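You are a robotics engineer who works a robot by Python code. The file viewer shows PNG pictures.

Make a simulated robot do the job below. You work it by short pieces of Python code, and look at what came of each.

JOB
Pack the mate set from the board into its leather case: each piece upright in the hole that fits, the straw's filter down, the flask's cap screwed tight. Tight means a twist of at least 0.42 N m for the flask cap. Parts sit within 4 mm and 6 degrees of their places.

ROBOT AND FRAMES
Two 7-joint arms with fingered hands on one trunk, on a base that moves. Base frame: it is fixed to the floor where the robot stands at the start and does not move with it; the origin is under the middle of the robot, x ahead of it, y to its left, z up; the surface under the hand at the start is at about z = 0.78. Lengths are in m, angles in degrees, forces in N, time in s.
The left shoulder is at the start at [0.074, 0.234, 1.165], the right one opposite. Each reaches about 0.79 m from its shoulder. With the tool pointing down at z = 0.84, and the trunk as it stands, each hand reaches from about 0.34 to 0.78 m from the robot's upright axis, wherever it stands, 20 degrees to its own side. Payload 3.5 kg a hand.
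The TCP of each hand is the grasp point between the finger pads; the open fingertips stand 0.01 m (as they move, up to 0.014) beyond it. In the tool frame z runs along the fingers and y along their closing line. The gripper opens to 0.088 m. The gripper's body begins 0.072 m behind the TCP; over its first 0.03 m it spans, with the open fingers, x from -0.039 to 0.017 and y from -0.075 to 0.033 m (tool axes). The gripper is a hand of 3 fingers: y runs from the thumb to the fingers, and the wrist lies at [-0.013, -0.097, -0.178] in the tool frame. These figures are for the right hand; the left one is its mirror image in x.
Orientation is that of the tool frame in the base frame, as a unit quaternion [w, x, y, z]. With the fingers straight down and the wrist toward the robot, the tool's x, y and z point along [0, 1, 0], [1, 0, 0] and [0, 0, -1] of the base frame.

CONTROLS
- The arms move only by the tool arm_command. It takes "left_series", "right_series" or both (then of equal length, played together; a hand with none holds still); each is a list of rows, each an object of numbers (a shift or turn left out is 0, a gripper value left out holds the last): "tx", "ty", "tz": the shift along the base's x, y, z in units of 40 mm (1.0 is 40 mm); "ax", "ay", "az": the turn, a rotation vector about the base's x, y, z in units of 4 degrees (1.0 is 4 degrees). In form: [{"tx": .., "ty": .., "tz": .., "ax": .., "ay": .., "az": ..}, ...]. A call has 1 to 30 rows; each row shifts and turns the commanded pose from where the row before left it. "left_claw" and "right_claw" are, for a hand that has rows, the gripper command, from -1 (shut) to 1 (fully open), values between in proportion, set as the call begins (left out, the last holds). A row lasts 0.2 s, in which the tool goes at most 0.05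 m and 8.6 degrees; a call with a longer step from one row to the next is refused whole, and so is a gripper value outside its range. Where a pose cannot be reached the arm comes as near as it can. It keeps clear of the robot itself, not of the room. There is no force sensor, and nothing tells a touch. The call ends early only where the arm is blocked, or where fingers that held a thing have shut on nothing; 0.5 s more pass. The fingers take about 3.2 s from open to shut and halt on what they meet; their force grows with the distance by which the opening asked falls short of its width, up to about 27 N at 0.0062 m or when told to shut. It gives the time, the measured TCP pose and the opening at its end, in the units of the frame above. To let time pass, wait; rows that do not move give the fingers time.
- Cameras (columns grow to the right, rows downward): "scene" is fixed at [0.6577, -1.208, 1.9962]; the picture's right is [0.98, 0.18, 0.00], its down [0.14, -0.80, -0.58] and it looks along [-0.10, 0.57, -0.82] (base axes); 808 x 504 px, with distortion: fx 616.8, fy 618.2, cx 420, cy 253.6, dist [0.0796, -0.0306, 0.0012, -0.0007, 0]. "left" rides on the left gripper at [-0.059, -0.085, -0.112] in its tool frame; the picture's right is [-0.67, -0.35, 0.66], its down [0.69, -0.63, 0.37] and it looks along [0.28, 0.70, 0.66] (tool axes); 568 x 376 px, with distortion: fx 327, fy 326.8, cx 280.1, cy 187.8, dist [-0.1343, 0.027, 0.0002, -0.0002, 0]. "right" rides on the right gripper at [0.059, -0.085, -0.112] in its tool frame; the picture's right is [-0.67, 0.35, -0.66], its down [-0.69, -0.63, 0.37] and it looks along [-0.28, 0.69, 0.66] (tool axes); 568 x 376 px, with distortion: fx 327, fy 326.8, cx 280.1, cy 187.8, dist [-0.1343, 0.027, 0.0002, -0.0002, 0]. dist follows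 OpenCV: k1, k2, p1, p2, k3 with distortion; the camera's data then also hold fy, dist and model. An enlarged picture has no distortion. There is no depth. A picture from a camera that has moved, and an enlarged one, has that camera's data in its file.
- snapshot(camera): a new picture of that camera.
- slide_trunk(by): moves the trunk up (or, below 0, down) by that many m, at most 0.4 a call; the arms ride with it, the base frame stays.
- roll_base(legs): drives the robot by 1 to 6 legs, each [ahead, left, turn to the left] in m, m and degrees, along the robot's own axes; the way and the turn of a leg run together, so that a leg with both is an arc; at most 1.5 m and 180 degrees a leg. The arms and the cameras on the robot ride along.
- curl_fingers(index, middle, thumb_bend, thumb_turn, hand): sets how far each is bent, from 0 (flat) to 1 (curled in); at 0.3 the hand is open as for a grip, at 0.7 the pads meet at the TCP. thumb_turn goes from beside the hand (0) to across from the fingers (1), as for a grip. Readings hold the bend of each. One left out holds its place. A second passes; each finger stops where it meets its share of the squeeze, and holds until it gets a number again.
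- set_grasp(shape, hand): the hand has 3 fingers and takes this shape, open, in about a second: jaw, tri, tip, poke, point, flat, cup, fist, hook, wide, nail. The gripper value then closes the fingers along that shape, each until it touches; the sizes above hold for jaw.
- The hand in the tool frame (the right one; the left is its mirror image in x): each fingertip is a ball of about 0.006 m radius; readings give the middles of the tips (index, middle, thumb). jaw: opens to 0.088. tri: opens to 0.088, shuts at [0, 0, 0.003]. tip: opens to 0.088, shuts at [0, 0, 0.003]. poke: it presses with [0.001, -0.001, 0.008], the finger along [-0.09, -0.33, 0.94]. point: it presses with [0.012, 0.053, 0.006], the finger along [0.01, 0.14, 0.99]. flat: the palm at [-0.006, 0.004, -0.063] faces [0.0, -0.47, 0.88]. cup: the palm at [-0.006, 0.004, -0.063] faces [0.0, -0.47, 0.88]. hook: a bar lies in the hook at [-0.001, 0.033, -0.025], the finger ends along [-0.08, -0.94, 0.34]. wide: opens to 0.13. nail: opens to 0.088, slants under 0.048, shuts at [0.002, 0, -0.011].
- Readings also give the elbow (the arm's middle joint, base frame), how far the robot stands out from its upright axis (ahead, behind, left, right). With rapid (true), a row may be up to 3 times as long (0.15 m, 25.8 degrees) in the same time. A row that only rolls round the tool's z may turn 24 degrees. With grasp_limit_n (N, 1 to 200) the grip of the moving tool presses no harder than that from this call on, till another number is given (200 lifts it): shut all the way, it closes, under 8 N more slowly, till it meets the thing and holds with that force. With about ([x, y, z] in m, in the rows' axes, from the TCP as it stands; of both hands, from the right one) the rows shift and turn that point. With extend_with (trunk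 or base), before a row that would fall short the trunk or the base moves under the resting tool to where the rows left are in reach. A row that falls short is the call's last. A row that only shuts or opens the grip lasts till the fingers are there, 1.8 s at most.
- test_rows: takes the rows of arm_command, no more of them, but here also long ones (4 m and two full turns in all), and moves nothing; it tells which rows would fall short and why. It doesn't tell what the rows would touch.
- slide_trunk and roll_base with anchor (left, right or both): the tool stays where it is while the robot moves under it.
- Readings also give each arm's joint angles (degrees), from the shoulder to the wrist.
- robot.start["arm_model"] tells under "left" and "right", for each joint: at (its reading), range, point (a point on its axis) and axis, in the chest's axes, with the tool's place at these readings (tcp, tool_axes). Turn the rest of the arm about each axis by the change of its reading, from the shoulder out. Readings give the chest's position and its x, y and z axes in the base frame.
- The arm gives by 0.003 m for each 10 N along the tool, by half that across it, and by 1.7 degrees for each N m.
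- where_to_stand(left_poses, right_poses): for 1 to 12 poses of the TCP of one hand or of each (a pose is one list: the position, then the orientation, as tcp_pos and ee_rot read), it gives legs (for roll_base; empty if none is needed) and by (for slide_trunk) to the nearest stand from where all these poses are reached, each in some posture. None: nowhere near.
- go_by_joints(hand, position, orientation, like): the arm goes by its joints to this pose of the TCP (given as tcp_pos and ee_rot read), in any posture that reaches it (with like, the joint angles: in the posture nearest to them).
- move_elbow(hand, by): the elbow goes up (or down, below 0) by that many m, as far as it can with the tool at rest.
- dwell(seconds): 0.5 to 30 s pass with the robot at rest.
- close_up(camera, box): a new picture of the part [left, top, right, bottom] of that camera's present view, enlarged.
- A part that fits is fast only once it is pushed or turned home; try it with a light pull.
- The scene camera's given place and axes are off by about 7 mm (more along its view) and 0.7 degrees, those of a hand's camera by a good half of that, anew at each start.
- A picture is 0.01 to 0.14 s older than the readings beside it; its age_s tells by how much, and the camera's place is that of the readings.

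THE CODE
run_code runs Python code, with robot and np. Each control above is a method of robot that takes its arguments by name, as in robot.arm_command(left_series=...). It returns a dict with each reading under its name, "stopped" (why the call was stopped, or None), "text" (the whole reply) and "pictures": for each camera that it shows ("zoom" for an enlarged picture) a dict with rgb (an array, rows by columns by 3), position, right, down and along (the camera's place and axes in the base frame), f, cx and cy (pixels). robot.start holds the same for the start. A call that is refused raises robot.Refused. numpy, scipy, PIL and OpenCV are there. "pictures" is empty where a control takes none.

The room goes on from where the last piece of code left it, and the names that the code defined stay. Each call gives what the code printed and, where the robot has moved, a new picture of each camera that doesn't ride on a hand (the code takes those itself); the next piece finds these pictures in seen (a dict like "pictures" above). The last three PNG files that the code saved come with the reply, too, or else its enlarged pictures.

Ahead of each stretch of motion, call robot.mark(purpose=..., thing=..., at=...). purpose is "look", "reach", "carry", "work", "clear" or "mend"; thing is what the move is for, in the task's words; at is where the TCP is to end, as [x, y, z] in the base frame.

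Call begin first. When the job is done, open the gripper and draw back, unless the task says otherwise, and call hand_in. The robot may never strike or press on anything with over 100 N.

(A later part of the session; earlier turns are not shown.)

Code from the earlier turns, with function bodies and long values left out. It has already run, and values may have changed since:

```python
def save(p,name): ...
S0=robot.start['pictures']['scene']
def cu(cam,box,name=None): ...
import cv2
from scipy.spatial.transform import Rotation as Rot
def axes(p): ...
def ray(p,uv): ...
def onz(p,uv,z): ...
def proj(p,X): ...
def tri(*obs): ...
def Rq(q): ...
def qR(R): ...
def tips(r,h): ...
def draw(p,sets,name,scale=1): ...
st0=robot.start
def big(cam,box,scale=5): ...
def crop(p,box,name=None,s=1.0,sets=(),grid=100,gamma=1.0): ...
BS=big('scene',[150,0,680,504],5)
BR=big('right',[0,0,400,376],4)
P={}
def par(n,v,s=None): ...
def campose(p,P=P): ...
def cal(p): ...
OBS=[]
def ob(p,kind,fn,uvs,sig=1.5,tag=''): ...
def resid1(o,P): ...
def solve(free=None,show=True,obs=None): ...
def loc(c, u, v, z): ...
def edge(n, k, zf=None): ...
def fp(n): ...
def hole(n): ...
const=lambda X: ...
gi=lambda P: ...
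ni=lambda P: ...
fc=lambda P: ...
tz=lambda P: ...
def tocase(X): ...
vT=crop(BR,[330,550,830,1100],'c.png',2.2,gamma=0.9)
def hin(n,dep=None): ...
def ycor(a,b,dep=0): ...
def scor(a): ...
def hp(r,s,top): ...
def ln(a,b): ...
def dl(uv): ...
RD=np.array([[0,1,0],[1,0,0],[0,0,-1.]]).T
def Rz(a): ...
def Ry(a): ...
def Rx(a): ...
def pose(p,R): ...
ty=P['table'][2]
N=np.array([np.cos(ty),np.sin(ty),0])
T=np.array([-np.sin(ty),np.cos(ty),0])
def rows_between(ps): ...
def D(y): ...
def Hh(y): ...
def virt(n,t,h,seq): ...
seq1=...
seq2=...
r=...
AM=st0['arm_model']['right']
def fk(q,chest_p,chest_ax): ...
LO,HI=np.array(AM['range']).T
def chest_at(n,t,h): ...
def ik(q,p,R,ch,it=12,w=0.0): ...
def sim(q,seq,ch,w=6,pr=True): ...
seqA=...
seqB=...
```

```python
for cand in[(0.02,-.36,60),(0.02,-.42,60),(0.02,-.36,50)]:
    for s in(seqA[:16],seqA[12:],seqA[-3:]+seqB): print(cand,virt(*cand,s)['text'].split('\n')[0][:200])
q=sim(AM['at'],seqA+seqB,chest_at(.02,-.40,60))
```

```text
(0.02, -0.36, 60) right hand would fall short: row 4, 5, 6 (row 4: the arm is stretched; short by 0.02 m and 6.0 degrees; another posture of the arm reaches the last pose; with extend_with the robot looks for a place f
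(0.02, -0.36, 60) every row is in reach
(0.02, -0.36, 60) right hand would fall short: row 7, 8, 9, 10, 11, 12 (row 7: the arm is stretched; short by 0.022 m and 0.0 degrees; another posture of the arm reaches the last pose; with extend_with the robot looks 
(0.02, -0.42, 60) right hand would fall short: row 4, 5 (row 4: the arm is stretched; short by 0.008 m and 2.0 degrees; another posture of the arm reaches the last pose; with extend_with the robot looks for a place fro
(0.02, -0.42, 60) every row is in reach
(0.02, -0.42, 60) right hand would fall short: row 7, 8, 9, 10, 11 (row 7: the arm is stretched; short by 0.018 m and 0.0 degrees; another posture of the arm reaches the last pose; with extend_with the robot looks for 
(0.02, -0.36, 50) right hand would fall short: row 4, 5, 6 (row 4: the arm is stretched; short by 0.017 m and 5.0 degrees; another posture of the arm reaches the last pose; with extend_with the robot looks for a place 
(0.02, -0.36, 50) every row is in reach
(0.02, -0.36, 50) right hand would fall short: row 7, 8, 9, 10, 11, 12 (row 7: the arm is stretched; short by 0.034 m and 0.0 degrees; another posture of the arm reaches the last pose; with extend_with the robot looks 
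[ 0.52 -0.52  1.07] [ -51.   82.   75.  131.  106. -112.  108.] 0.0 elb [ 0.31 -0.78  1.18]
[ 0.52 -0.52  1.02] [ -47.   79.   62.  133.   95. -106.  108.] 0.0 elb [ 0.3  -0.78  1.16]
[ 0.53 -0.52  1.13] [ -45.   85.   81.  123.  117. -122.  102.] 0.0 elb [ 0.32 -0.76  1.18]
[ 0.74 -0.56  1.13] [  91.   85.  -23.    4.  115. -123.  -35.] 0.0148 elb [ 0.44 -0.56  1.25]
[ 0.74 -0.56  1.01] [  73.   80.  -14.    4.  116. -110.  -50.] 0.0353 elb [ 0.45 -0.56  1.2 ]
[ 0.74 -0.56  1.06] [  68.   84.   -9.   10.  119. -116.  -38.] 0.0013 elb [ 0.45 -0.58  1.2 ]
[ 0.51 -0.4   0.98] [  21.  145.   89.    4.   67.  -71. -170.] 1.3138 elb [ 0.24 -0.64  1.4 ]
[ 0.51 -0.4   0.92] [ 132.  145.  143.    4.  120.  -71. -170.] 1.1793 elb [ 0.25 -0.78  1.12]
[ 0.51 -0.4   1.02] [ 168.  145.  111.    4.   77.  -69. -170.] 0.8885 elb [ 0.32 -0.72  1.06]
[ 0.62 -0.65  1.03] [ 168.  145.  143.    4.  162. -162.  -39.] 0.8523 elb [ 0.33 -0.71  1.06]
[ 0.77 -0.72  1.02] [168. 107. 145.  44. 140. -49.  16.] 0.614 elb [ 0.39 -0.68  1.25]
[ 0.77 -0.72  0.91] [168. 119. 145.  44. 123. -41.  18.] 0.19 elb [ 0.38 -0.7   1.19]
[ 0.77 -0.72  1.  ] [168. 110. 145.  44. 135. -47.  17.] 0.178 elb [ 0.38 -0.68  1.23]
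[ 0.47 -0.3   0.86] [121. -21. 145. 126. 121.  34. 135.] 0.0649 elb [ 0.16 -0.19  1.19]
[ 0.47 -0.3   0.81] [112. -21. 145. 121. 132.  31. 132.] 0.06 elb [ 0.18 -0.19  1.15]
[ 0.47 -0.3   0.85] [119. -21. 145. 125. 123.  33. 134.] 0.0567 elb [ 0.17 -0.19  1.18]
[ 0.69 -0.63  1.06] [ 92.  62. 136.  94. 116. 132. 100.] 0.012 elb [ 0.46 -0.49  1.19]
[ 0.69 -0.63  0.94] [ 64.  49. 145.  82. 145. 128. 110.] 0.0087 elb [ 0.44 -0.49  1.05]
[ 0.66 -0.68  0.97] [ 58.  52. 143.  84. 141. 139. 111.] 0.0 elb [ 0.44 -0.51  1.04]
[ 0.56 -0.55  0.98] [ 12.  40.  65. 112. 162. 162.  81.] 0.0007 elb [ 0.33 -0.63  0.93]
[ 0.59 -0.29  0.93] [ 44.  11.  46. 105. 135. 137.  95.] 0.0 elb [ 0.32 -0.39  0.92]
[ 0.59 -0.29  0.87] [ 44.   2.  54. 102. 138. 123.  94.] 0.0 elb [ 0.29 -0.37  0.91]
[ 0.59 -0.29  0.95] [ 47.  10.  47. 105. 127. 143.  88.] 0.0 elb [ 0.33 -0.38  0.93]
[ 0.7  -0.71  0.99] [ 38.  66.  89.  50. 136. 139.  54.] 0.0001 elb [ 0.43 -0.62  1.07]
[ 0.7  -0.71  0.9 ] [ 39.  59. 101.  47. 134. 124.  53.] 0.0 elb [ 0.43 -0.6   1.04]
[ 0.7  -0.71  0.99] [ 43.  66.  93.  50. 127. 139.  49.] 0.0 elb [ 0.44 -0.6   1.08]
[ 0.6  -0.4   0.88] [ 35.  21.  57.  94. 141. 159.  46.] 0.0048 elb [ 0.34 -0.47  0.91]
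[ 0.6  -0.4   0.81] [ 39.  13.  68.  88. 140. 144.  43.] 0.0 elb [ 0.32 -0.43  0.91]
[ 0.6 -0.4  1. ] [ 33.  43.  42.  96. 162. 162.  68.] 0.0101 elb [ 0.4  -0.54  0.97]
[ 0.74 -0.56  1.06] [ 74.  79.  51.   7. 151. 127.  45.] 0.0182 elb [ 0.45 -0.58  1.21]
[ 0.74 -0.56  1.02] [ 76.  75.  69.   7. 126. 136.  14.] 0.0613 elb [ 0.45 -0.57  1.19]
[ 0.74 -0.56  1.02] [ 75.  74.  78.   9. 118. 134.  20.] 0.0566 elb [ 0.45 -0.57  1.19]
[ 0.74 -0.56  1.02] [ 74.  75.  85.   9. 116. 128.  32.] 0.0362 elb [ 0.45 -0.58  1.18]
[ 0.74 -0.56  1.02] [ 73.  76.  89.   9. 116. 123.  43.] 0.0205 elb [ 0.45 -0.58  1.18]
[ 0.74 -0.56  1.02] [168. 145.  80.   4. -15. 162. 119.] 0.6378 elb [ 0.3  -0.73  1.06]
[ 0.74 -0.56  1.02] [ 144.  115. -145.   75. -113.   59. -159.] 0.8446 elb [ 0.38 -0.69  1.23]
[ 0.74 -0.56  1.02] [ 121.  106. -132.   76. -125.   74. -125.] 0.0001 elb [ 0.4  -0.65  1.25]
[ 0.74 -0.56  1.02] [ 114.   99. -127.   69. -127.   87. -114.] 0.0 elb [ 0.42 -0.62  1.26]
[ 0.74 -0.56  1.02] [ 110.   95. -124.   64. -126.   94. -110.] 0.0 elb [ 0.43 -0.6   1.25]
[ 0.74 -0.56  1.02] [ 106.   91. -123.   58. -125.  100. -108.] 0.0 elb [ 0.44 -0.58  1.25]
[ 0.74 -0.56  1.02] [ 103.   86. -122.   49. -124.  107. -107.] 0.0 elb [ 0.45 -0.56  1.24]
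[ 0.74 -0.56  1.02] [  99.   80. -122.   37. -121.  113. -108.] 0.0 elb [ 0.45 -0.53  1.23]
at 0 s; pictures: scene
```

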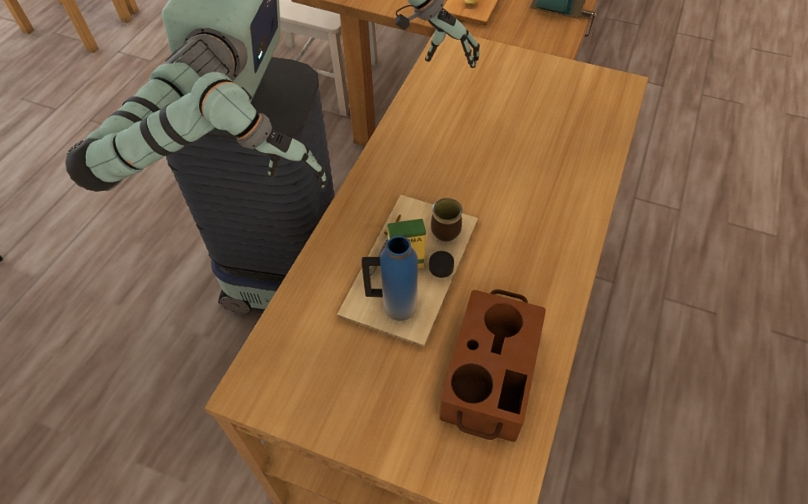

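```python
seqA[:6]=[([.519,-.518,1.07],D(-20)),([.519,-.518,1.02],D(-20)),([.53,-.518,1.13],D(-10)),([.745,-.563,1.13],D(55)),([.745,-.563,1.015],D(55)),([.745,-.563,1.06],D(55))]
seqB=[([.595,-.396,.88],D(65)),([.595,-.396,.81],D(65)),([.595,-.396,1.0],D(65)),([.745,-.563,1.06],D(65))]+[([.745,-.563,1.02],D(a)) for a in(65,40,0,-30,-50,-60,-70,-80,-90,-100)]
for cand in[(0.02,-.42,62),(0.03,-.42,65),(0.03,-.39,68)]:
    for s in(seqA[:16],seqA[12:],seqA[-3:]+seqB): print(cand,virt(*cand,s)['text'].split('\n')[0][:200])
q=sim(AM['at'],seqA+seqB,chest_at(.03,-.42,65))
v=crop(BS,[0,200,1000,1650],None,0.9)
def rr(a,b,r,z): return [[sx*(a-r)+r*np.cos(t)*sx,sy*(b-r)+r*np.sin(t)*sy,z] for sx in(1,-1) for sy in(1,-1) for t in np.linspace(0,np.pi/2,8)]
draw(cal(v),[rr(.23,.2,.08,.2),rr(.2,.17,.08,.89)],'a.png')
```

```text
(0.02, -0.42, 62) every row is in reach
(0.02, -0.42, 62) every row is in reach
(0.02, -0.42, 62) every row is in reach
(0.03, -0.42, 65) every row is in reach
(0.03, -0.42, 65) every row is in reach
(0.03, -0.42, 65) every row is in reach
(0.03, -0.39, 68) every row is in reach
(0.03, -0.39, 68) every row is in reach
(0.03, -0.39, 68) every row is in reach
[ 0.52 -0.52  1.07] [ -61.   83.   81.  133.  114. -125.  136.] 0.0 elb [ 0.34 -0.77  1.2 ]
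[ 0.52 -0.52  1.02] [ -57.   81.   68.  136.  102. -119.  135.] 0.0 elb [ 0.34 -0.77  1.18]
[ 0.53 -0.52  1.13] [ -53.   83.   88.  126.  123. -133.  123.] 0.0 elb [ 0.34 -0.76  1.19]
[ 0.74 -0.56  1.13] [  23.   97.   16.   40.  132. -108.   -9.] 0.0002 elb [ 0.43 -0.65  1.2 ]
[ 0.74 -0.56  1.01] [  4.  83.  32.  52. 120. -95. -14.] 0.0001 elb [ 0.42 -0.68  1.12]
[ 0.74 -0.56  1.06] [   7.   88.   32.   49.  124. -101.  -11.] 0.0 elb [ 0.43 -0.67  1.15]
[ 0.51 -0.4   0.98] [  -6.   71.   32.  107.  138. -105.  -14.] 0.0001 elb [ 0.39 -0.7   1.06]
[ 0.51 -0.4   0.92] [  -6.   63.   27.  106.  129. -102.  -21.] 0.0 elb [ 0.38 -0.7   1.02]
[ 0.51 -0.4   1.02] [  -9.   78.   36.  106.  144. -104.  -13.] 0.0 elb [ 0.4 -0.7  1.1]
[ 0.62 -0.65  1.03] [ -33.   62.   73.   93.  116. -103.   14.] 0.0 elb [ 0.31 -0.78  1.07]
[ 0.77 -0.72  1.02] [-12.  81.  48.  53.  83. -85.  36.] 0.0001 elb [ 0.4  -0.71  1.12]
[ 0.77 -0.72  0.91] [ -7.  71.  41.  53.  74. -72.  31.] 0.0 elb [ 0.39 -0.7   1.06]
[ 0.77 -0.72  1.  ] [-10.  79.  48.  54.  80. -84.  35.] 0.0 elb [ 0.4  -0.71  1.11]
[ 0.47 -0.3   0.86] [  31.   66.  -35.  127.   91. -146.  170.] 0.0104 elb [ 0.44 -0.57  1.03]
[ 0.47 -0.3   0.81] [  26.   61.  -38.  122.   75. -136.  165.] 0.0 elb [ 0.43 -0.58  1.  ]
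[ 0.47 -0.3   0.85] [  30.   65.  -36.  127.   88. -144.  170.] 0.0044 elb [ 0.44 -0.57  1.03]
[ 0.69 -0.63  1.06] [-50.  54.  49.  98.  56.   7. 107.] 0.0002 elb [ 0.24 -0.81  1.08]
[ 0.69 -0.63  0.94] [-39.  52.  30.  85.  46.  23. 100.] 0.0 elb [ 0.25 -0.79  1.03]
[ 0.66 -0.68  0.97] [-52.  53.  34.  88.  45.  30. 105.] 0.0 elb [ 0.23 -0.81  1.08]
[ 0.56 -0.55  0.98] [-64.  69.  64. 114. -98.  59. 155.] 0.0201 elb [ 0.28 -0.81  1.17]
[ 0.59 -0.29  0.93] [  16.   61.    9.  106. -154.   93.  170.] 0.0102 elb [ 0.42 -0.62  1.01]
[ 0.59 -0.29  0.87] [  13.   55.    7.  104. -157.   85.  170.] 0.0001 elb [ 0.4  -0.62  0.98]
[ 0.59 -0.29  0.95] [  17.   63.   10.  107. -153.   95.  170.] 0.0 elb [ 0.42 -0.62  1.02]
[ 0.7  -0.71  0.99] [ -27.   74.   60.   56. -115.   95.  105.] 0.0 elb [ 0.36 -0.75  1.11]
[ 0.7  -0.71  0.9 ] [ -21.   67.   51.   54. -113.   85.  103.] 0.0 elb [ 0.35 -0.74  1.06]
[ 0.7  -0.71  0.99] [ -30.   75.   59.   56. -110.   92.  106.] 0.0 elb [ 0.36 -0.75  1.12]
[ 0.6  -0.4   0.88] [  -9.   66.   21.  102. -124.   72.  148.] 0.0 elb [ 0.38 -0.7   1.03]
[ 0.6  -0.4   0.81] [  -7.   59.   14.   97. -126.   65.  144.] 0.0 elb [ 0.36 -0.69  1.  ]
[ 0.6 -0.4  1. ] [ -11.   78.   34.  104. -116.   83.  149.] 0.0 elb [ 0.4  -0.71  1.1 ]
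[ 0.74 -0.56  1.06] [ 15.  96.   6.  39. -95.  99.  91.] 0.0001 elb [ 0.43 -0.65  1.18]
[ 0.74 -0.56  1.02] [  8.  93.   9.  42. -91.  93.  93.] 0.0 elb [ 0.43 -0.66  1.16]
[ 0.74 -0.56  1.02] [-22.  92.  34.  62. -96.  72. 137.] 0.0001 elb [ 0.4  -0.71  1.17]
[ 0.74 -0.56  1.02] [   2.   73.   40.   79. -162.  103.  170.] 0.0203 elb [ 0.41 -0.68  1.07]
[ 0.74 -0.56  1.02] [   3.   76.   34.   84. -162.  115.  170.] 0.1459 elb [ 0.42 -0.68  1.08]
[ 0.74 -0.56  1.02] [   5.   79.   30.   84. -162.  124.  170.] 0.2165 elb [ 0.42 -0.67  1.1 ]
[ 0.74 -0.56  1.02] [   6.   81.   27.   82. -162.  129.  170.] 0.2467 elb [ 0.43 -0.67  1.11]
[ 0.74 -0.56  1.02] [   9.   83.   23.   80. -162.  134.  170.] 0.2737 elb [ 0.43 -0.66  1.12]
[ 0.74 -0.56  1.02] [  12.   85.   19.   77. -162.  139.  170.] 0.2978 elb [ 0.43 -0.66  1.13]
[ 0.74 -0.56  1.02] [  16.   87.   14.   73. -162.  145.  170.] 0.3194 elb [ 0.44 -0.65  1.14]
[ 0.74 -0.56  1.02] [  21.   89.    9.   69. -162.  151.  170.] 0.3395 elb [ 0.44 -0.64  1.15]
at 0 s; pictures: scene, a.png
```

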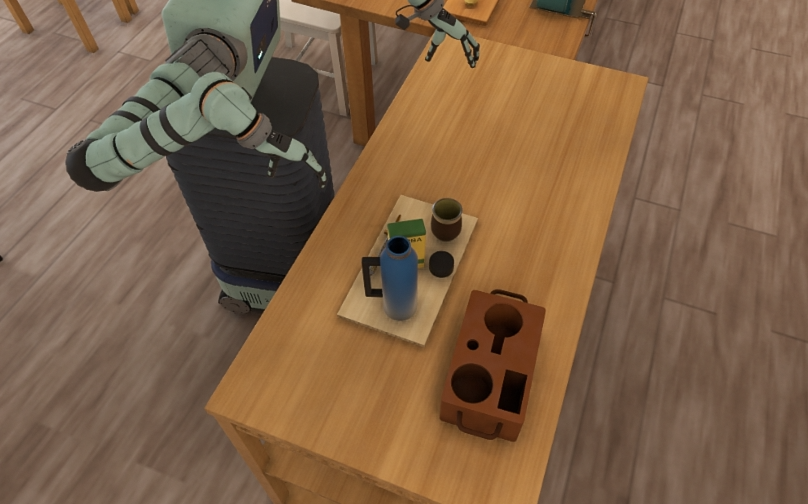

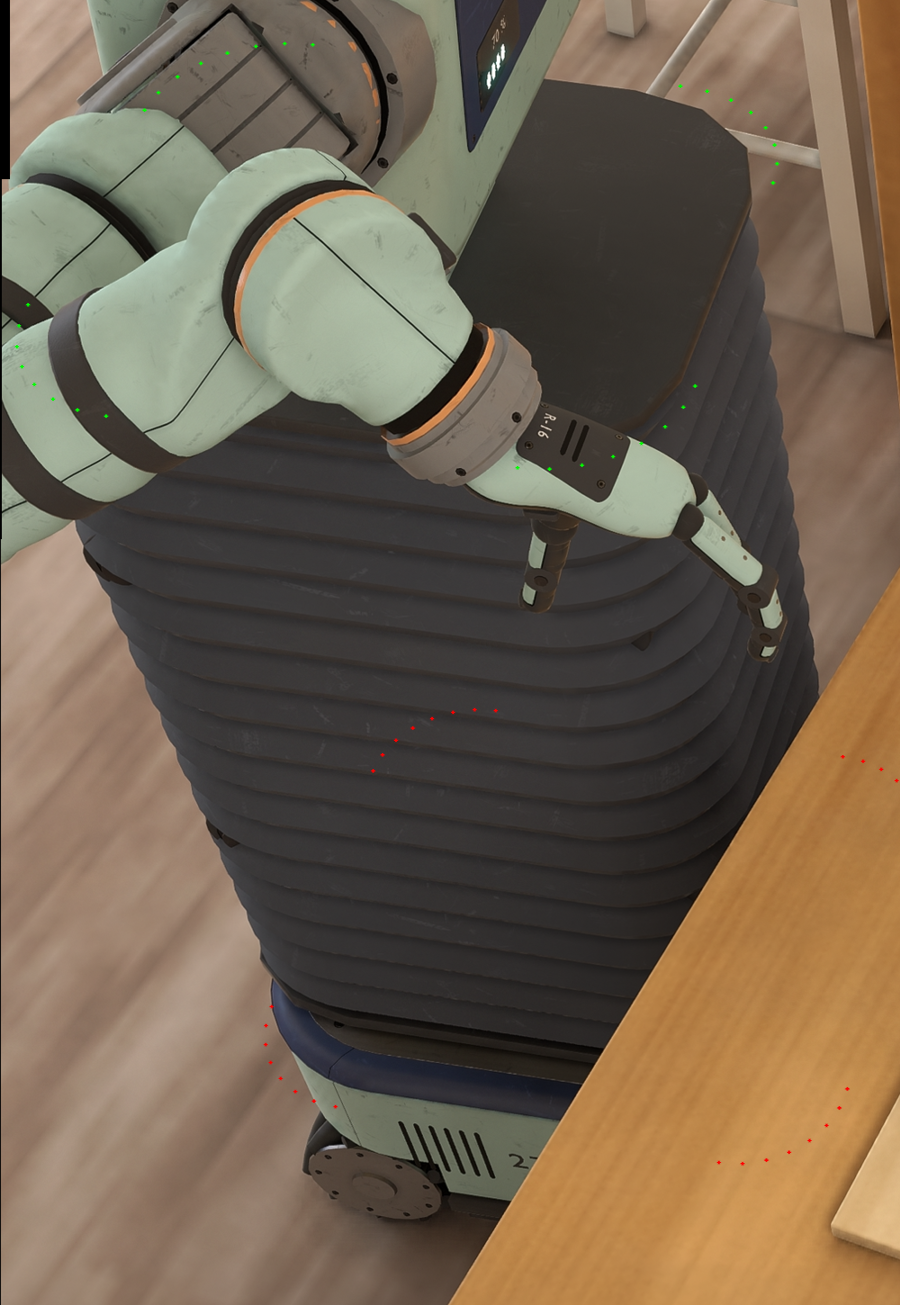

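```python
goal=(0.025*N-0.41*T)[:2];th=np.radians(62)+ty
V=np.array([[np.sin(th),-(1-np.cos(th))],[1-np.cos(th),np.sin(th)]])/th
leg=np.linalg.solve(V,goal);print(goal,leg,np.degrees(th))
robot.mark(purpose='reach',thing='flask',at=[0.50,-0.46,1.124])
r=robot.roll_base(legs=[[float(leg[0]),float(leg[1]),float(np.degrees(th))]]);print(r['text']);st=r;st1=r
R1=robot.snapshot(camera='right')['pictures']['right'];R1['cam']='right';save(R1,'r.png')
```

```text
[-0.0599 -0.4064] [-0.2338 -0.3539] 50.12399746648759
time: 3.1
left_tcp_pos: [0.3561, -0.0272, 1.1283]
left_ee_rot: [-0.002, 0.342, 0.94, 0.0]
left_grip_width: 0.0876
left_shape: jaw
left_bend: [0.3, 0.3, 0.3, 0.97]
left_fingertips: [[-0.0046, 0.0491, 0.0025], [0.0091, 0.0497, 0.0028], [0.0002, -0.0496, 0.0001]]
left_joint angles: [99.6, 15.3, -45.1, 74.1, 93.0, -131.1, 111.4]
left_elbow: [0.0365, -0.0034, 1.1845]
right_tcp_pos: [0.4975, -0.4648, 1.126]
right_ee_rot: [-0.002, 0.342, 0.94, 0.0]
right_grip_width: 0.0875
right_shape: jaw
right_bend: [0.3, 0.3, 0.3, 0.97]
right_fingertips: [[0.005, 0.0486, 0.0026], [-0.009, 0.05, 0.0026], [-0.0001, -0.0501, 0.001]]
right_joint angles: [-42.6, 80.8, 80.6, 122.8, 127.3, -98.5, 47.7]
right_elbow: [0.3274, -0.7689, 1.1646]
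trunk travel left (down, up): [-0.227, 0.228]
robot x, y, heading: [-0.063, -0.4068, 49.9]
stands out: [0.62, 0.243, 0.301, 0.6]
chest position: [-0.0499, -0.3962, 1.1492]
chest axes: [[0.6366, 0.7584, -0.1397], [-0.7657, 0.6432, 0.0028], [0.092, 0.1052, 0.9902]]
at 3 s; pictures: scene, r.png
```

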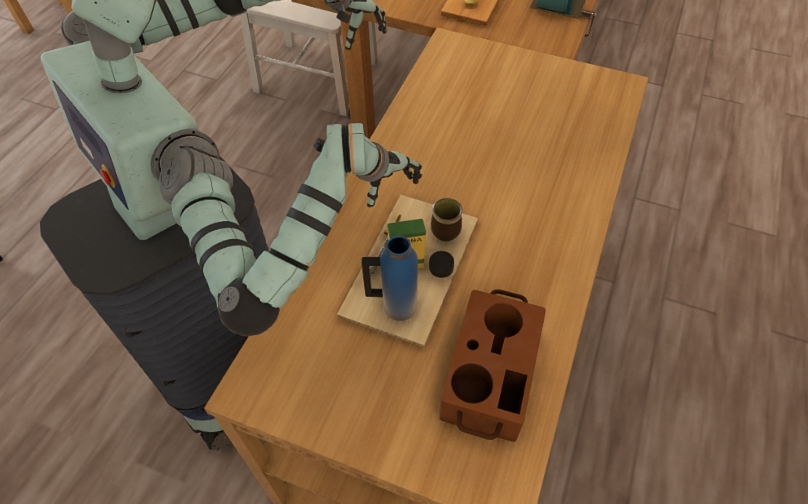

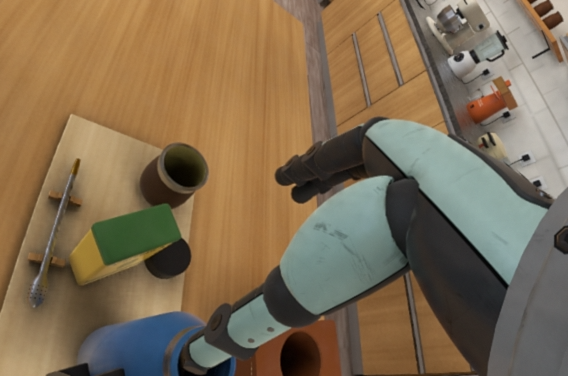

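```python
def newshot(p,name):
    p['shot']=name
    if name not in P: par(name,[0]*6,[.0007]*3+[.0017]*3)
    return p
for o in OBS:
    if o['p']['cam']=='right': newshot(o['p'],'s0')
newshot(BR,'s0');newshot(vT,'s0')
B1=newshot(big('right',[0,60,370,376],3),'s1');print(B1['rgb'].shape)
v1=crop(B1,[0,0,B1['rgb'].shape[1],B1['rgb'].shape[0]],'a.png',1.0,gamma=.8)
F1=cu('scene',[325,135,460,219]);F1['cam']='scene';draw(cal(F1),[tips(st1,'right')],'b.png')
F1L=cu('scene',[300,0,435,84]);F1L['cam']='scene';draw(cal(F1L),[tips(st1,'left')],'c.png')
```

```text
(1099, 1268, 3)
at 3 s; pictures: a.png, b.png, c.png
```

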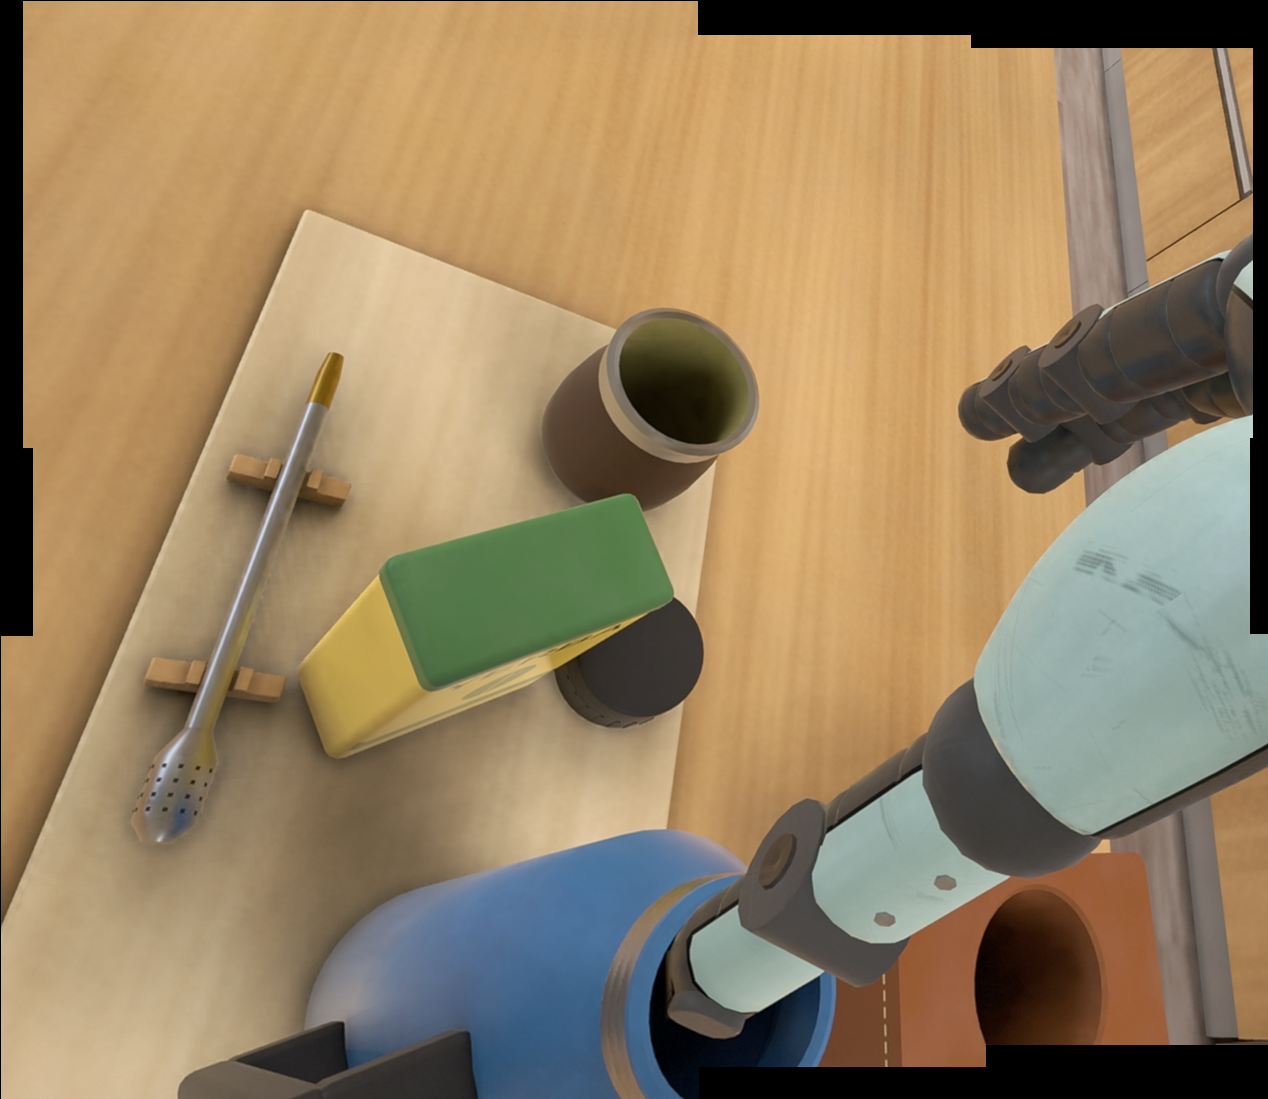

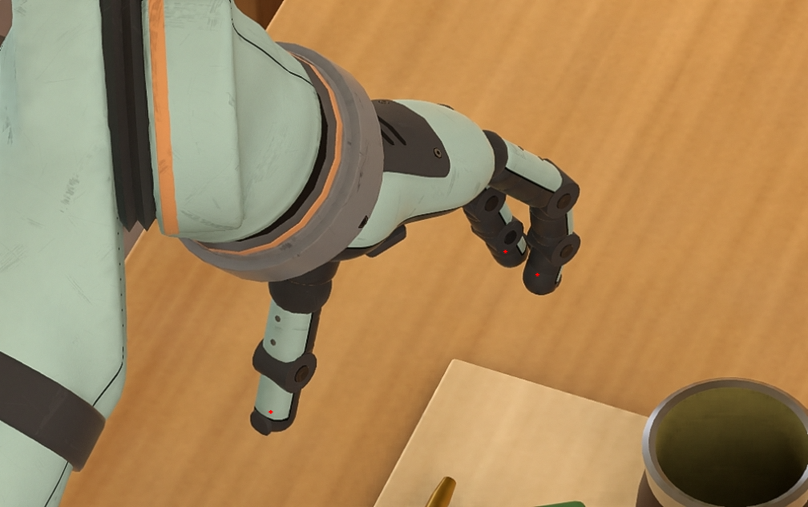

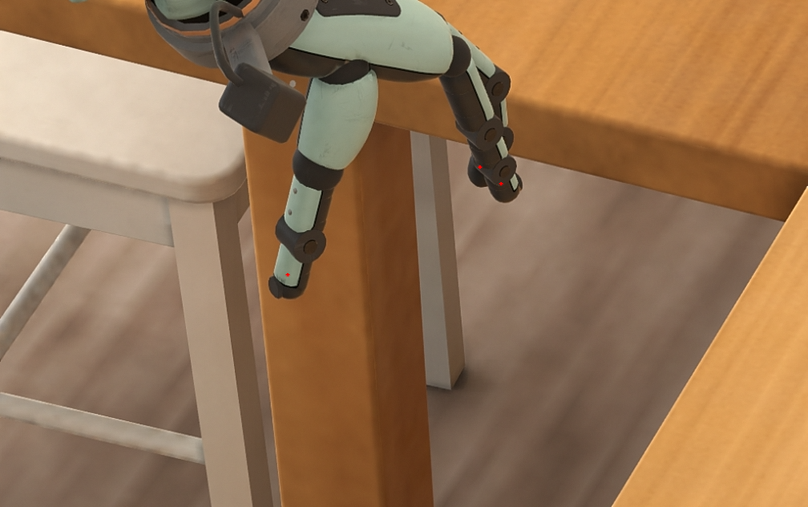

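```python
tr=tips(st1,'right');tl=tips(st1,'left')
ob(F1,'pt',const(tr[1]),(540,278),4,'mid');ob(F1,'pt',const(tr[0]),(510,251),4,'idx');ob(F1,'pt',const(tr[2]),(273,414),5,'th')
ob(F1L,'pt',const(tl[0]),(505,187),4,'idx');ob(F1L,'pt',const(tl[2]),(289,281),5,'th')
ob(v1,'pt',const(tr[0]),(987,412),3,'idx');ob(v1,'pt',const(tr[1]),(1035,465),3,'mid')
ob(v1,'line',edge('table','f'),[(1054,50),(1073,312),(1111,850)],2,'tf')
ob(v1,'line',edge('board','l'),[(309,209),(615,329)],2,'bl');ob(v1,'line',edge('board','n'),[(304,212),(2,928)],2,'bn');ob(v1,'line',edge('board','f'),[(716,465),(667,826)],2,'bf')
ob(v1,'circ',fp('gourd'),[(607,365),(665,308),(759,400),(702,455)],2,'g');ob(v1,'circ',gi,[(619,367),(668,318),(748,397),(700,444)],2,'gi')
ob(v1,'circ',fp('neck'),[(627,1020),(835,1000),(660,1097),(700,889)],2,'n');ob(v1,'circ',ni,[(649,1020),(820,1000),(690,1095)],2,'ni')
ob(v1,'cyl',fc,[(450,881),(610,838)],2,'fc')
ob(v1,'circ',fp('cap'),[(703,655),(640,716),(578,662),(680,603)],2,'cap');ob(v1,'circ',lambda P:[*P['cap'][:2],P['board'][5],P['cap'][3]],[(556,675),(585,719)],3,'capb')
ob(v1,'line',edge('yerba','l'),[(395,555),(620,494)],2,'yl');ob(v1,'line',edge('yerba','f'),[(637,500),(673,590)],2,'yf');ob(v1,'line',edge('yerba','r'),[(436,688),(665,605)],3,'yr');ob(v1,'line',edge('yerba','n'),[(387,570),(427,680)],3,'yn')
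ob(v1,'line',edge('case','f'),[(1144,865),(1168,1043)],2,'cf');ob(v1,'line',edge('case','l'),[(1085,854),(1132,853)],2,'cl');ob(v1,'line',edge('case','n'),[(899,975),(902,1065)],3,'cn')
ob(v1,'circ',hole('hF'),[(1030,884),(1108,995),(974,980)],2,'hF');ob(v1,'circ',hin('hF'),[(1030,889),(1102,992)],2,'hFi')
ob(v1,'pt',fp('stip'),(336,354),2,'stip');ob(v1,'pt',fp('send'),(159,841),3,'send')
par('sgold',[.47,-.29,.807]);ob(v1,'pt',fp('sgold'),(319,404),2,'sg');ob(vT,'pt',fp('sgold'),(204.5,228),4,'sg')
ob(v1,'line',ln(hp(0.03,-1,1),hp(None,-1,1)),[(325,1082),(455,1031)],3,'h8');ob(v1,'line',ln(hp(0.03,-1,0),hp(None,-1,0)),[(232,1061),(325,1023)],3,'h9')
solve()
```

```text
cost 35.4452683350806 467
scene [ 0.0032  0.0044 -0.0033  0.004   0.019   0.0077] +- [0.0027 0.0024 0.0035 0.002  0.002  0.002 ]
right [ 0.0056 -0.      0.0031  0.0074 -0.0013  0.0028] +- [0.0007 0.0007 0.0011 0.0025 0.0023 0.0022]
left [-0.0047  0.0009  0.0005 -0.002   0.0017  0.0009] +- [0.0011 0.001  0.0023 0.0046 0.0047 0.0029]
table [ 0.6403 -0.2039 -0.2069  0.3381  0.6849  0.7829] +- [0.0011 0.002  0.0023 0.0011 0.0023 0.0018]
board [ 0.5239 -0.3965 -0.2081  0.104   0.1886  0.7947] +- [0.0008 0.0009 0.0028 0.0005 0.0007 0.0015]
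case [ 0.7347 -0.6383 -0.1247  0.0794  0.1295  0.8821] +- [0.0013 0.0011 0.0033 0.0005 0.0005 0.0013]
yerba [ 0.5126 -0.4001  0.35    0.04    0.0197  0.9332] +- [0.0007 0.0006 0.0083 0.0004 0.0003 0.0011]
gourd [ 0.5912 -0.2938  0.8854  0.035 ] +- [0.0008 0.0009 0.0012 0.0003]
gourd_ri [0.0301] +- [0.0003]
neck [ 0.5188 -0.5177  1.0275  0.0236] +- [0.0007 0.0006 0.0008 0.0003]
neck_ri [0.0197] +- [0.0003]
flask_r [0.0376] +- [0.0003]
cap [ 0.5948 -0.3964  0.8206  0.0289] +- [0.001  0.0011 0.0019 0.0004]
hF [ 0.7444 -0.5634  0.0413] +- [0.0013 0.0011 0.0003]
hG [ 0.6955 -0.7116  0.0411] +- [0.0013 0.0012 0.0002]
hS [ 0.6876 -0.6303  0.0124] +- [0.0012 0.0011 0.0002]
stip [ 0.4736 -0.2687  0.81  ] +- [0.001  0.0015 0.0025]
send [ 0.4362 -0.4534  0.8058] +- [0.0014 0.0013 0.0036]
chamf [0.002] +- [0.0002]
dF [0.0912] +- [0.0014]
dG [0.0512] +- [0.0015]
dY [0.0878] +- [0.0032]
hY [ 0.0478 -0.0718  0.0212  0.0411] +- [0.0004 0.0005 0.0002 0.0003]
slot [ 0.0103 -0.0037] +- [0.0003 0.0006]
gourd_R [0.0376] +- [0.0006]
neck_h [0.0125] +- [0.0013]
handle [3.2801 0.0751 0.0071 0.9777 0.8467] +- [0.0067 0.0006 0.0004 0.001  0.0017]
s0 [-0.0005  0.0001 -0.0001  0.     -0.      0.0003] +- [0.0006 0.0006 0.0006 0.0014 0.0014 0.0015]
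s1 [ 0.0006 -0.0001  0.0001  0.0004 -0.     -0.0001] +- [0.0006 0.0006 0.0006 0.0014 0.0014 0.0015]
sgold [ 0.4687 -0.2928  0.81  ] +- [0.0015 0.0014 0.0032]
at 3 s; pictures: none, as the robot has not moved
```

```python
CMD=[np.array(st['right_tcp_pos']),Rq(st['right_ee_rot'])];LOG=[]
def plan(wps,start=None,blend=2.0,wmax=8.0):
    p0,R0_=start or CMD;K=20;ps=[np.array(p0)];qs=[Rot.from_matrix(R0_).as_quat()]
    for w in wps:
        p,R=np.array(w[0],float),w[1];v=w[2] if len(w)>2 else 0.04
        rv=Rot.from_matrix(R@R0_.T).as_rotvec();n=max(1,int(np.ceil(K*max(np.linalg.norm(p-p0)/v,np.degrees(np.linalg.norm(rv))/wmax))))
        for s in np.linspace(0,1,n+1)[1:]:
            ps.append(p0+(p-p0)*s);q=(Rot.from_rotvec(rv*s)*Rot.from_matrix(R0_)).as_quat();qs.append(q*np.sign(q@qs[-1]))
        p0,R0_=p,R
    X=np.c_[ps,qs];b=max(1,int(blend*K));X=np.r_[[X[0]]*(b-1),X,[X[-1]]*(b-1)] if b>1 else X
    X=np.array([np.convolve(c,np.ones(b)/b,'valid') for c in X.T]).T
    n=int(np.ceil((len(X)-1)/K));ti=np.linspace(0,len(X)-1,n+1)
    X=np.array([np.interp(ti,np.arange(len(X)),c) for c in X.T]).T
    return [(x[:3],Rot.from_quat(x[3:]).as_matrix()) for x in X]
def rep(r):
    global st;st=r
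    e=Rot.from_matrix(Rq(r['right_ee_rot'])@CMD[1].T).as_rotvec(degrees=True);LOG.append((np.array(r['right_tcp_pos'])-CMD[0],e))
    print('t',r['time'],'stopped',r['stopped'],'tcp',r['right_tcp_pos'],'err mm',np.round(LOG[-1][0]*1e3,1),'deg',np.round(e,2),'w',r['right_grip_width'])
    print('  q',r['right_joint angles'],'tips',r['right_fingertips'],'elbow',r['right_elbow'],'chest',r['chest position'])
    ex=[k for k in r if k not in st0]
    if ex: print({k:r[k] for k in ex})
def go(wps,claw=None,blend=2.0,wmax=8.0,test=True,**kw):
    ps=plan(wps,blend=blend,wmax=wmax);rows=rows_between(ps);assert len(rows)<=30,len(rows)
    if test:
        t=robot.test_rows(right_series=rows)['text']
        if 'every row' not in t: print(t);raise Exception('short')
    if claw is not None: kw['right_claw']=float(claw)
    r=robot.arm_command(right_series=rows,**kw);CMD[:]=ps[-1];print(len(rows),'rows');rep(r);return r
def grip(claw,**kw):
    r=robot.arm_command(right_series=[{'tx':0}],right_claw=float(claw),**kw);rep(r);return r
cl=lambda w:-1+2*w/0.088
def snap(name='r.png',s=2):
    p=robot.snapshot(camera='right')['pictures']['right'];p['cam']='right';draw(p,[],name,s);return p
def zoom(cam,X,scale=6,shot=None):
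    base=S0 if cam=='scene' else dict(robot.snapshot(camera=cam)['pictures'][cam],cam=cam)
    W,H=(808,504) if cam=='scene' else (568,376);u=proj(cal(base),X)[0];w,h=W/scale,H/scale
    x=int(np.clip(u[0]-w/2,0,W-w));y=int(np.clip(u[1]-h/2,0,H-h))
    p=cu(cam,[x,y,int(x+w),int(y+h)]);p['cam']=cam
    return newshot(p,shot) if shot else p
Rg=D(-20);pg=np.array([*P['neck'][:2],1.0285])-Rg@[-.002,0,0]
robot.mark(purpose='reach',thing='flask',at=pg.tolist())
r=go([(pg+[0,0,.035],Rg),(pg,Rg,.02)],claw=cl(.064))
snap();z=zoom('scene',pg);draw(cal(z),[tips(st,'right')],'a.png')
```

```text
13 rows
t 6.6 stopped None tcp [0.5173, -0.5152, 1.0281] err mm [-2.2  0.6 -0.4] deg [0.19 0.13 0.3 ] w 0.0638
  q [-49.2, 83.5, 64.6, 134.4, 105.1, -122.0, 135.0] tips [[0.0047, 0.038, 0.0024], [-0.0092, 0.0378, 0.0032], [0.0, -0.0376, 0.0036]] elbow [0.334, -0.7687, 1.177] chest [-0.049, -0.3963, 1.1503]
{"right joints allow a turn about the tool's z of": [20.0, -140.0]}
at 7 s; pictures: scene, r.png, a.png
```

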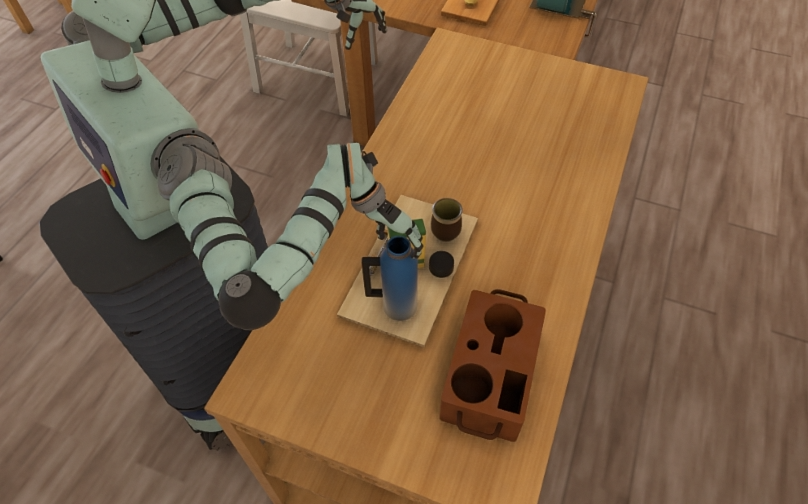

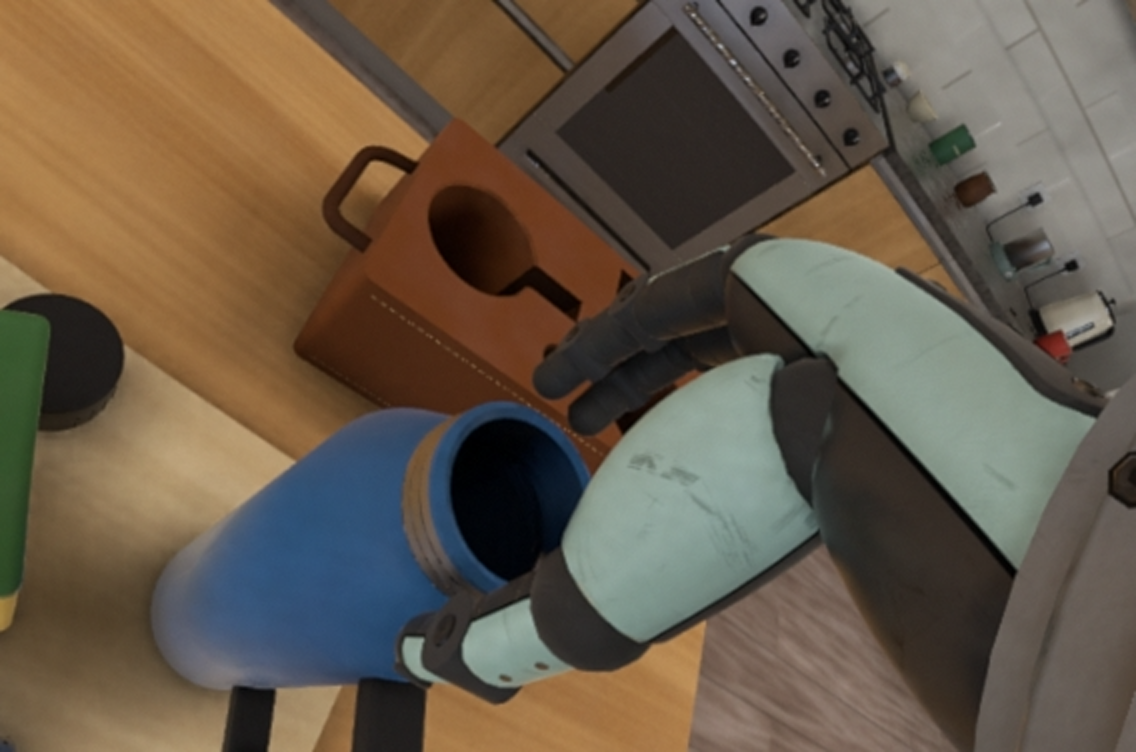

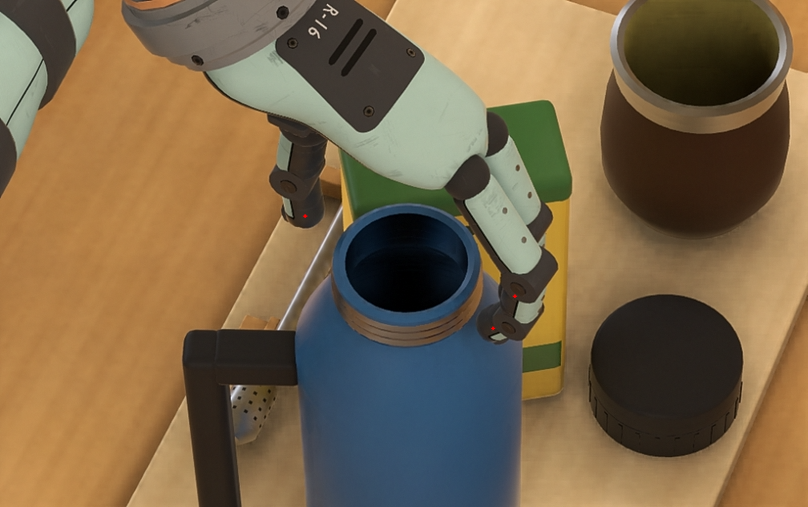

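```python
st2=st;F2=z
B2=newshot(big('right',[0,40,340,376],3),'s2');print(B2['rgb'].shape);v2=crop(B2,[0,0,B2['rgb'].shape[1],B2['rgb'].shape[0]],'a.png',1.0,gamma=.65)
```

```text
(1167, 1174, 3)
at 7 s; pictures: a.png
```

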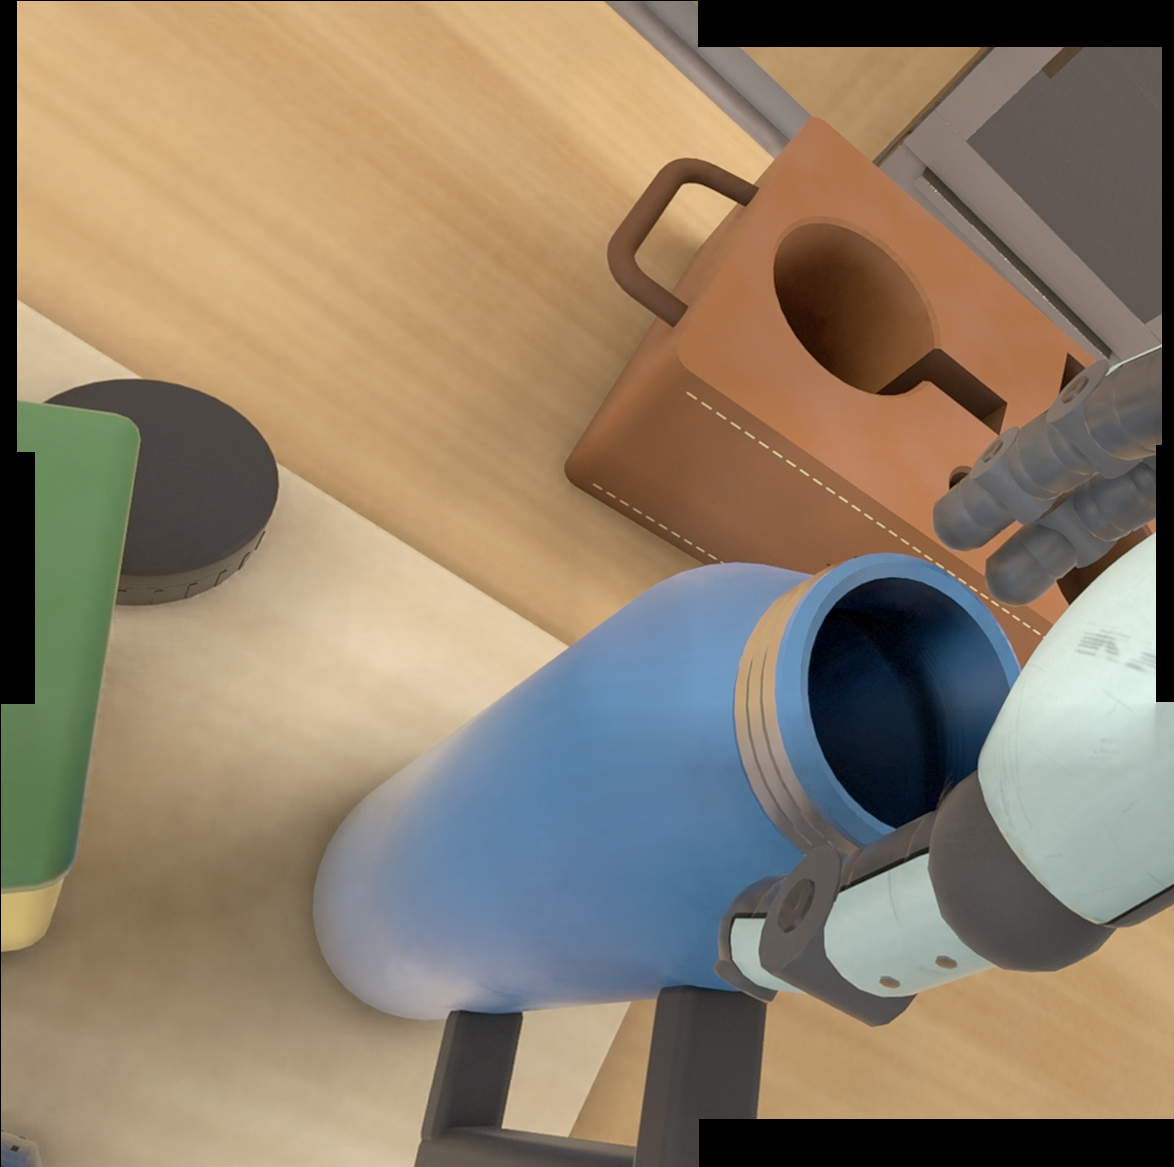

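```python
tr=tips(st2,'right')
ob(F2,'pt',const(tr[1]),(494,326),4,'mid');ob(F2,'pt',const(tr[2]),(305,211),5,'th')
def noshot(p):
    q=dict(p);q.pop('shot',None);return q
ob(noshot(v2),'pt',const(tr[0]),(963,520),3,'idx');ob(noshot(v2),'pt',const(tr[1]),(1016,574),3,'mid')
for o in OBS:
    if o['p']['cam']=='right' and o['tag'] in('idx','mid','th'): o['p']=noshot(o['p'])
ob(v2,'line',edge('table','f'),[(605,2),(775,157)],2,'tf');ob(v2,'line',edge('board','f'),[(18,300),(568,645)],2,'bf');ob(v2,'line',edge('board','r'),[(631,1003),(569,1137)],2,'br')
ob(v2,'circ',ni,[(807,680),(893,577),(1008,685),(890,826)],2,'ni')
ob(v2,'cyl',fc,[(420,753),(600,625),(540,1009),(650,1000)],2,'fc')
ob(v2,'circ',fp('cap'),[(140,379),(279,480),(160,574),(55,400)],2,'cap');ob(v2,'circ',lambda P:[*P['cap'][:2],P['board'][5],P['cap'][3]],[(140,605),(220,584)],3,'capb')
ob(v2,'line',edge('yerba','f'),[(20,401),(115,413)],4,'yf');ob(v2,'line',edge('yerba','r'),[(139,440),(74,855)],4,'yr')
ob(v2,'line',edge('case','f'),[(824,120),(1098,360)],2,'cf');ob(v2,'line',edge('case','l'),[(810,119),(760,185)],2,'cl');ob(v2,'line',edge('case','n'),[(690,370),(930,534)],3,'cn');ob(v2,'line',edge('case','n',tz),[(574,484),(695,565)],3,'cnb')
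ob(v2,'circ',hin('hF'),[(822,223),(933,335),(893,257)],2,'hFi');ob(v2,'circ',hole('hF'),[(820,216),(773,275),(815,358),(880,396)],2,'hF')
ob(v2,'pt',scor(1),(1007,404),2,'s');ob(v2,'pt',ycor(1,1),(1067,352),2,'yc');ob(v2,'circ',hole('hS'),[(949,480),(962,465)],2,'hS')
ob(v2,'line',ln(hp(0.03,1,1),hp(None,1,1)),[(766,1005),(756,1117)],3,'h8');ob(v2,'line',ln(hp(0.03,-1,0),hp(None,-1,0)),[(447,1018),(415,1160)],3,'h9')
par('neck_ro',[.024]);ob(v2,'circ',lambda P:[*P['neck'][:2],P['neck'][2]-P['neck_h'][0],P['neck_ro'][0]],[(734,710),(780,838)],3);ob(v2,'circ',lambda P:[*P['neck'][:2],P['neck'][2]-.001,P['neck_ro'][0]],[(775,690),(888,552),(1020,668),(850,842)],3)
solve()
print('neck in tool',(P['neck'][:3]-st['right_tcp_pos'])@Rq(st['right_ee_rot']))
```

```text
cost 64.70434473641156 549
scene [ 0.0043  0.0034 -0.0074  0.0025  0.0182  0.0069] +- [0.0025 0.0022 0.0031 0.0018 0.0019 0.0017]
right [ 0.0059  0.0008  0.0022  0.0073 -0.0015  0.0009] +- [0.0005 0.0004 0.0009 0.0019 0.0021 0.0018]
left [-0.0048  0.0009  0.0007 -0.0021  0.002   0.0008] +- [0.0011 0.001  0.0022 0.0045 0.0046 0.0029]
table [ 0.6406 -0.2049 -0.2062  0.3393  0.6867  0.7814] +- [0.0011 0.0018 0.0021 0.001  0.0021 0.0016]
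board [ 0.524  -0.3974 -0.2068  0.1043  0.1891  0.7939] +- [0.0007 0.0007 0.0026 0.0004 0.0006 0.0014]
case [ 0.7359 -0.6392 -0.1238  0.0796  0.13    0.8816] +- [0.001  0.0009 0.003  0.0004 0.0005 0.0011]
yerba [ 0.5128 -0.4008  0.3518  0.0402  0.0199  0.9325] +- [0.0006 0.0006 0.0075 0.0003 0.0003 0.0011]
gourd [ 0.5915 -0.294   0.8845  0.0351] +- [0.0007 0.0008 0.0011 0.0003]
gourd_ri [0.0302] +- [0.0003]
neck [ 0.519  -0.5185  1.0272  0.0236] +- [0.0005 0.0005 0.0007 0.0002]
neck_ri [0.0198] +- [0.0002]
flask_r [0.0377] +- [0.0002]
cap [ 0.5952 -0.3977  0.8206  0.0288] +- [0.0008 0.0008 0.0017 0.0003]
hF [ 0.7455 -0.5643  0.0413] +- [0.001  0.0009 0.0003]
hG [ 0.6966 -0.713   0.0413] +- [0.001  0.001  0.0002]
hS [ 0.6886 -0.6315  0.0124] +- [0.0009 0.0009 0.0002]
stip [ 0.4735 -0.2689  0.8086] +- [0.001  0.0015 0.0024]
send [ 0.4363 -0.4544  0.8047] +- [0.0013 0.0013 0.0035]
chamf [0.002] +- [0.0002]
dF [0.0917] +- [0.0014]
dG [0.0516] +- [0.0015]
dY [0.0884] +- [0.0032]
hY [ 0.0479 -0.0721  0.0213  0.0412] +- [0.0004 0.0005 0.0002 0.0003]
slot [ 0.0103 -0.0039] +- [0.0003 0.0005]
gourd_R [0.0377] +- [0.0006]
neck_h [0.0128] +- [0.0007]
handle [3.2834 0.0753 0.0071 0.9773 0.8456] +- [0.0057 0.0006 0.0003 0.0009 0.0015]
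s0 [-0.0002 -0.      0.0001  0.0005  0.      0.0006] +- [0.0006 0.0006 0.0006 0.0013 0.0013 0.0014]
s1 [ 0.0003 -0.0003  0.0005  0.0009  0.0004 -0.    ] +- [0.0005 0.0005 0.0006 0.0013 0.0013 0.0014]
sgold [ 0.4687 -0.293   0.8084] +- [0.0015 0.0013 0.0031]
s2 [ 0.0003  0.0008 -0.0005 -0.0016 -0.0002 -0.0004] +- [0.0005 0.0005 0.0006 0.0013 0.0014 0.0014]
neck_ro [0.0245] +- [0.0003]
  big right None mid [-1.2 -2.7  0.1]
  big right None mid [ 1.9 -2.8 -0.1]
  big right None idx [ 0.7  3.6 -0. ]
  big right None mid [-0.8  3.9 -0.2]
  big right s2 cl [ 1.1 -3.1]
neck in tool [-0.0025  0.0027  0.0009]
at 7 s; pictures: none, as the robot has not moved
```

```python
for o in OBS:
    if o['p']['cam'] in('right','left') and o['tag'] in('idx','mid'): o['sig']=0.006
solve(show=['scene','right','neck','hF','case','handle'])
print('neck in tool',(P['neck'][:3]-st['right_tcp_pos'])@Rq(st['right_ee_rot']))
pg=CMD[0]+CMD[1]@[-.0003,.002,.0035]
robot.mark(purpose='reach',thing='flask',at=pg.tolist())
def go_close(p,R=None,nz=5,**kw):
    R=CMD[1] if R is None else R
    rows=rows_between([tuple(CMD),(p,R)])+[{'tx':0}]*nz
    r=robot.arm_command(right_series=rows,right_claw=-1,**kw);CMD[:]=[np.array(p),R];rep(r)
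go_close(pg)
snap();z=zoom('scene',pg);draw(cal(z),[tips(st,'right')],'a.png')
```

```text
cost 51.182022540856124 549
scene [ 0.0042  0.0034 -0.0074  0.0025  0.0182  0.0071] +- [0.0025 0.0022 0.0031 0.0018 0.0019 0.0017]
right [ 0.0059  0.0009  0.0023  0.0071 -0.0015  0.0011] +- [0.0006 0.0005 0.0009 0.0019 0.0021 0.0019]
case [ 0.7358 -0.6393 -0.124   0.0796  0.13    0.8816] +- [0.001  0.0009 0.003  0.0004 0.0005 0.0011]
neck [ 0.519  -0.5185  1.0272  0.0236] +- [0.0005 0.0005 0.0007 0.0002]
hF [ 0.7454 -0.5644  0.0413] +- [0.001  0.0009 0.0003]
handle [3.2832 0.0753 0.0071 0.9773 0.8456] +- [0.0057 0.0006 0.0003 0.001  0.0016]
  big right s2 cl [ 1.1 -3.1]
neck in tool [-0.0026  0.0027  0.0009]
t 8.3 stopped None tcp [0.5213, -0.515, 1.0254] err mm [0.  1.8 0.4] deg [ 0.12  0.23 -0.2 ] w 0.0366
  q [-49.2, 83.7, 63.9, 134.0, 104.4, -121.6, 135.2] tips [[0.0051, 0.0238, 0.0035], [-0.0102, 0.0247, 0.0031], [0.0011, -0.0273, 0.0036]] elbow [0.3315, -0.7658, 1.181] chest [-0.0488, -0.3961, 1.1503]
{"right joints allow a turn about the tool's z of": [20.0, -140.0]}
at 8 s; pictures: scene, r.png, a.png
```

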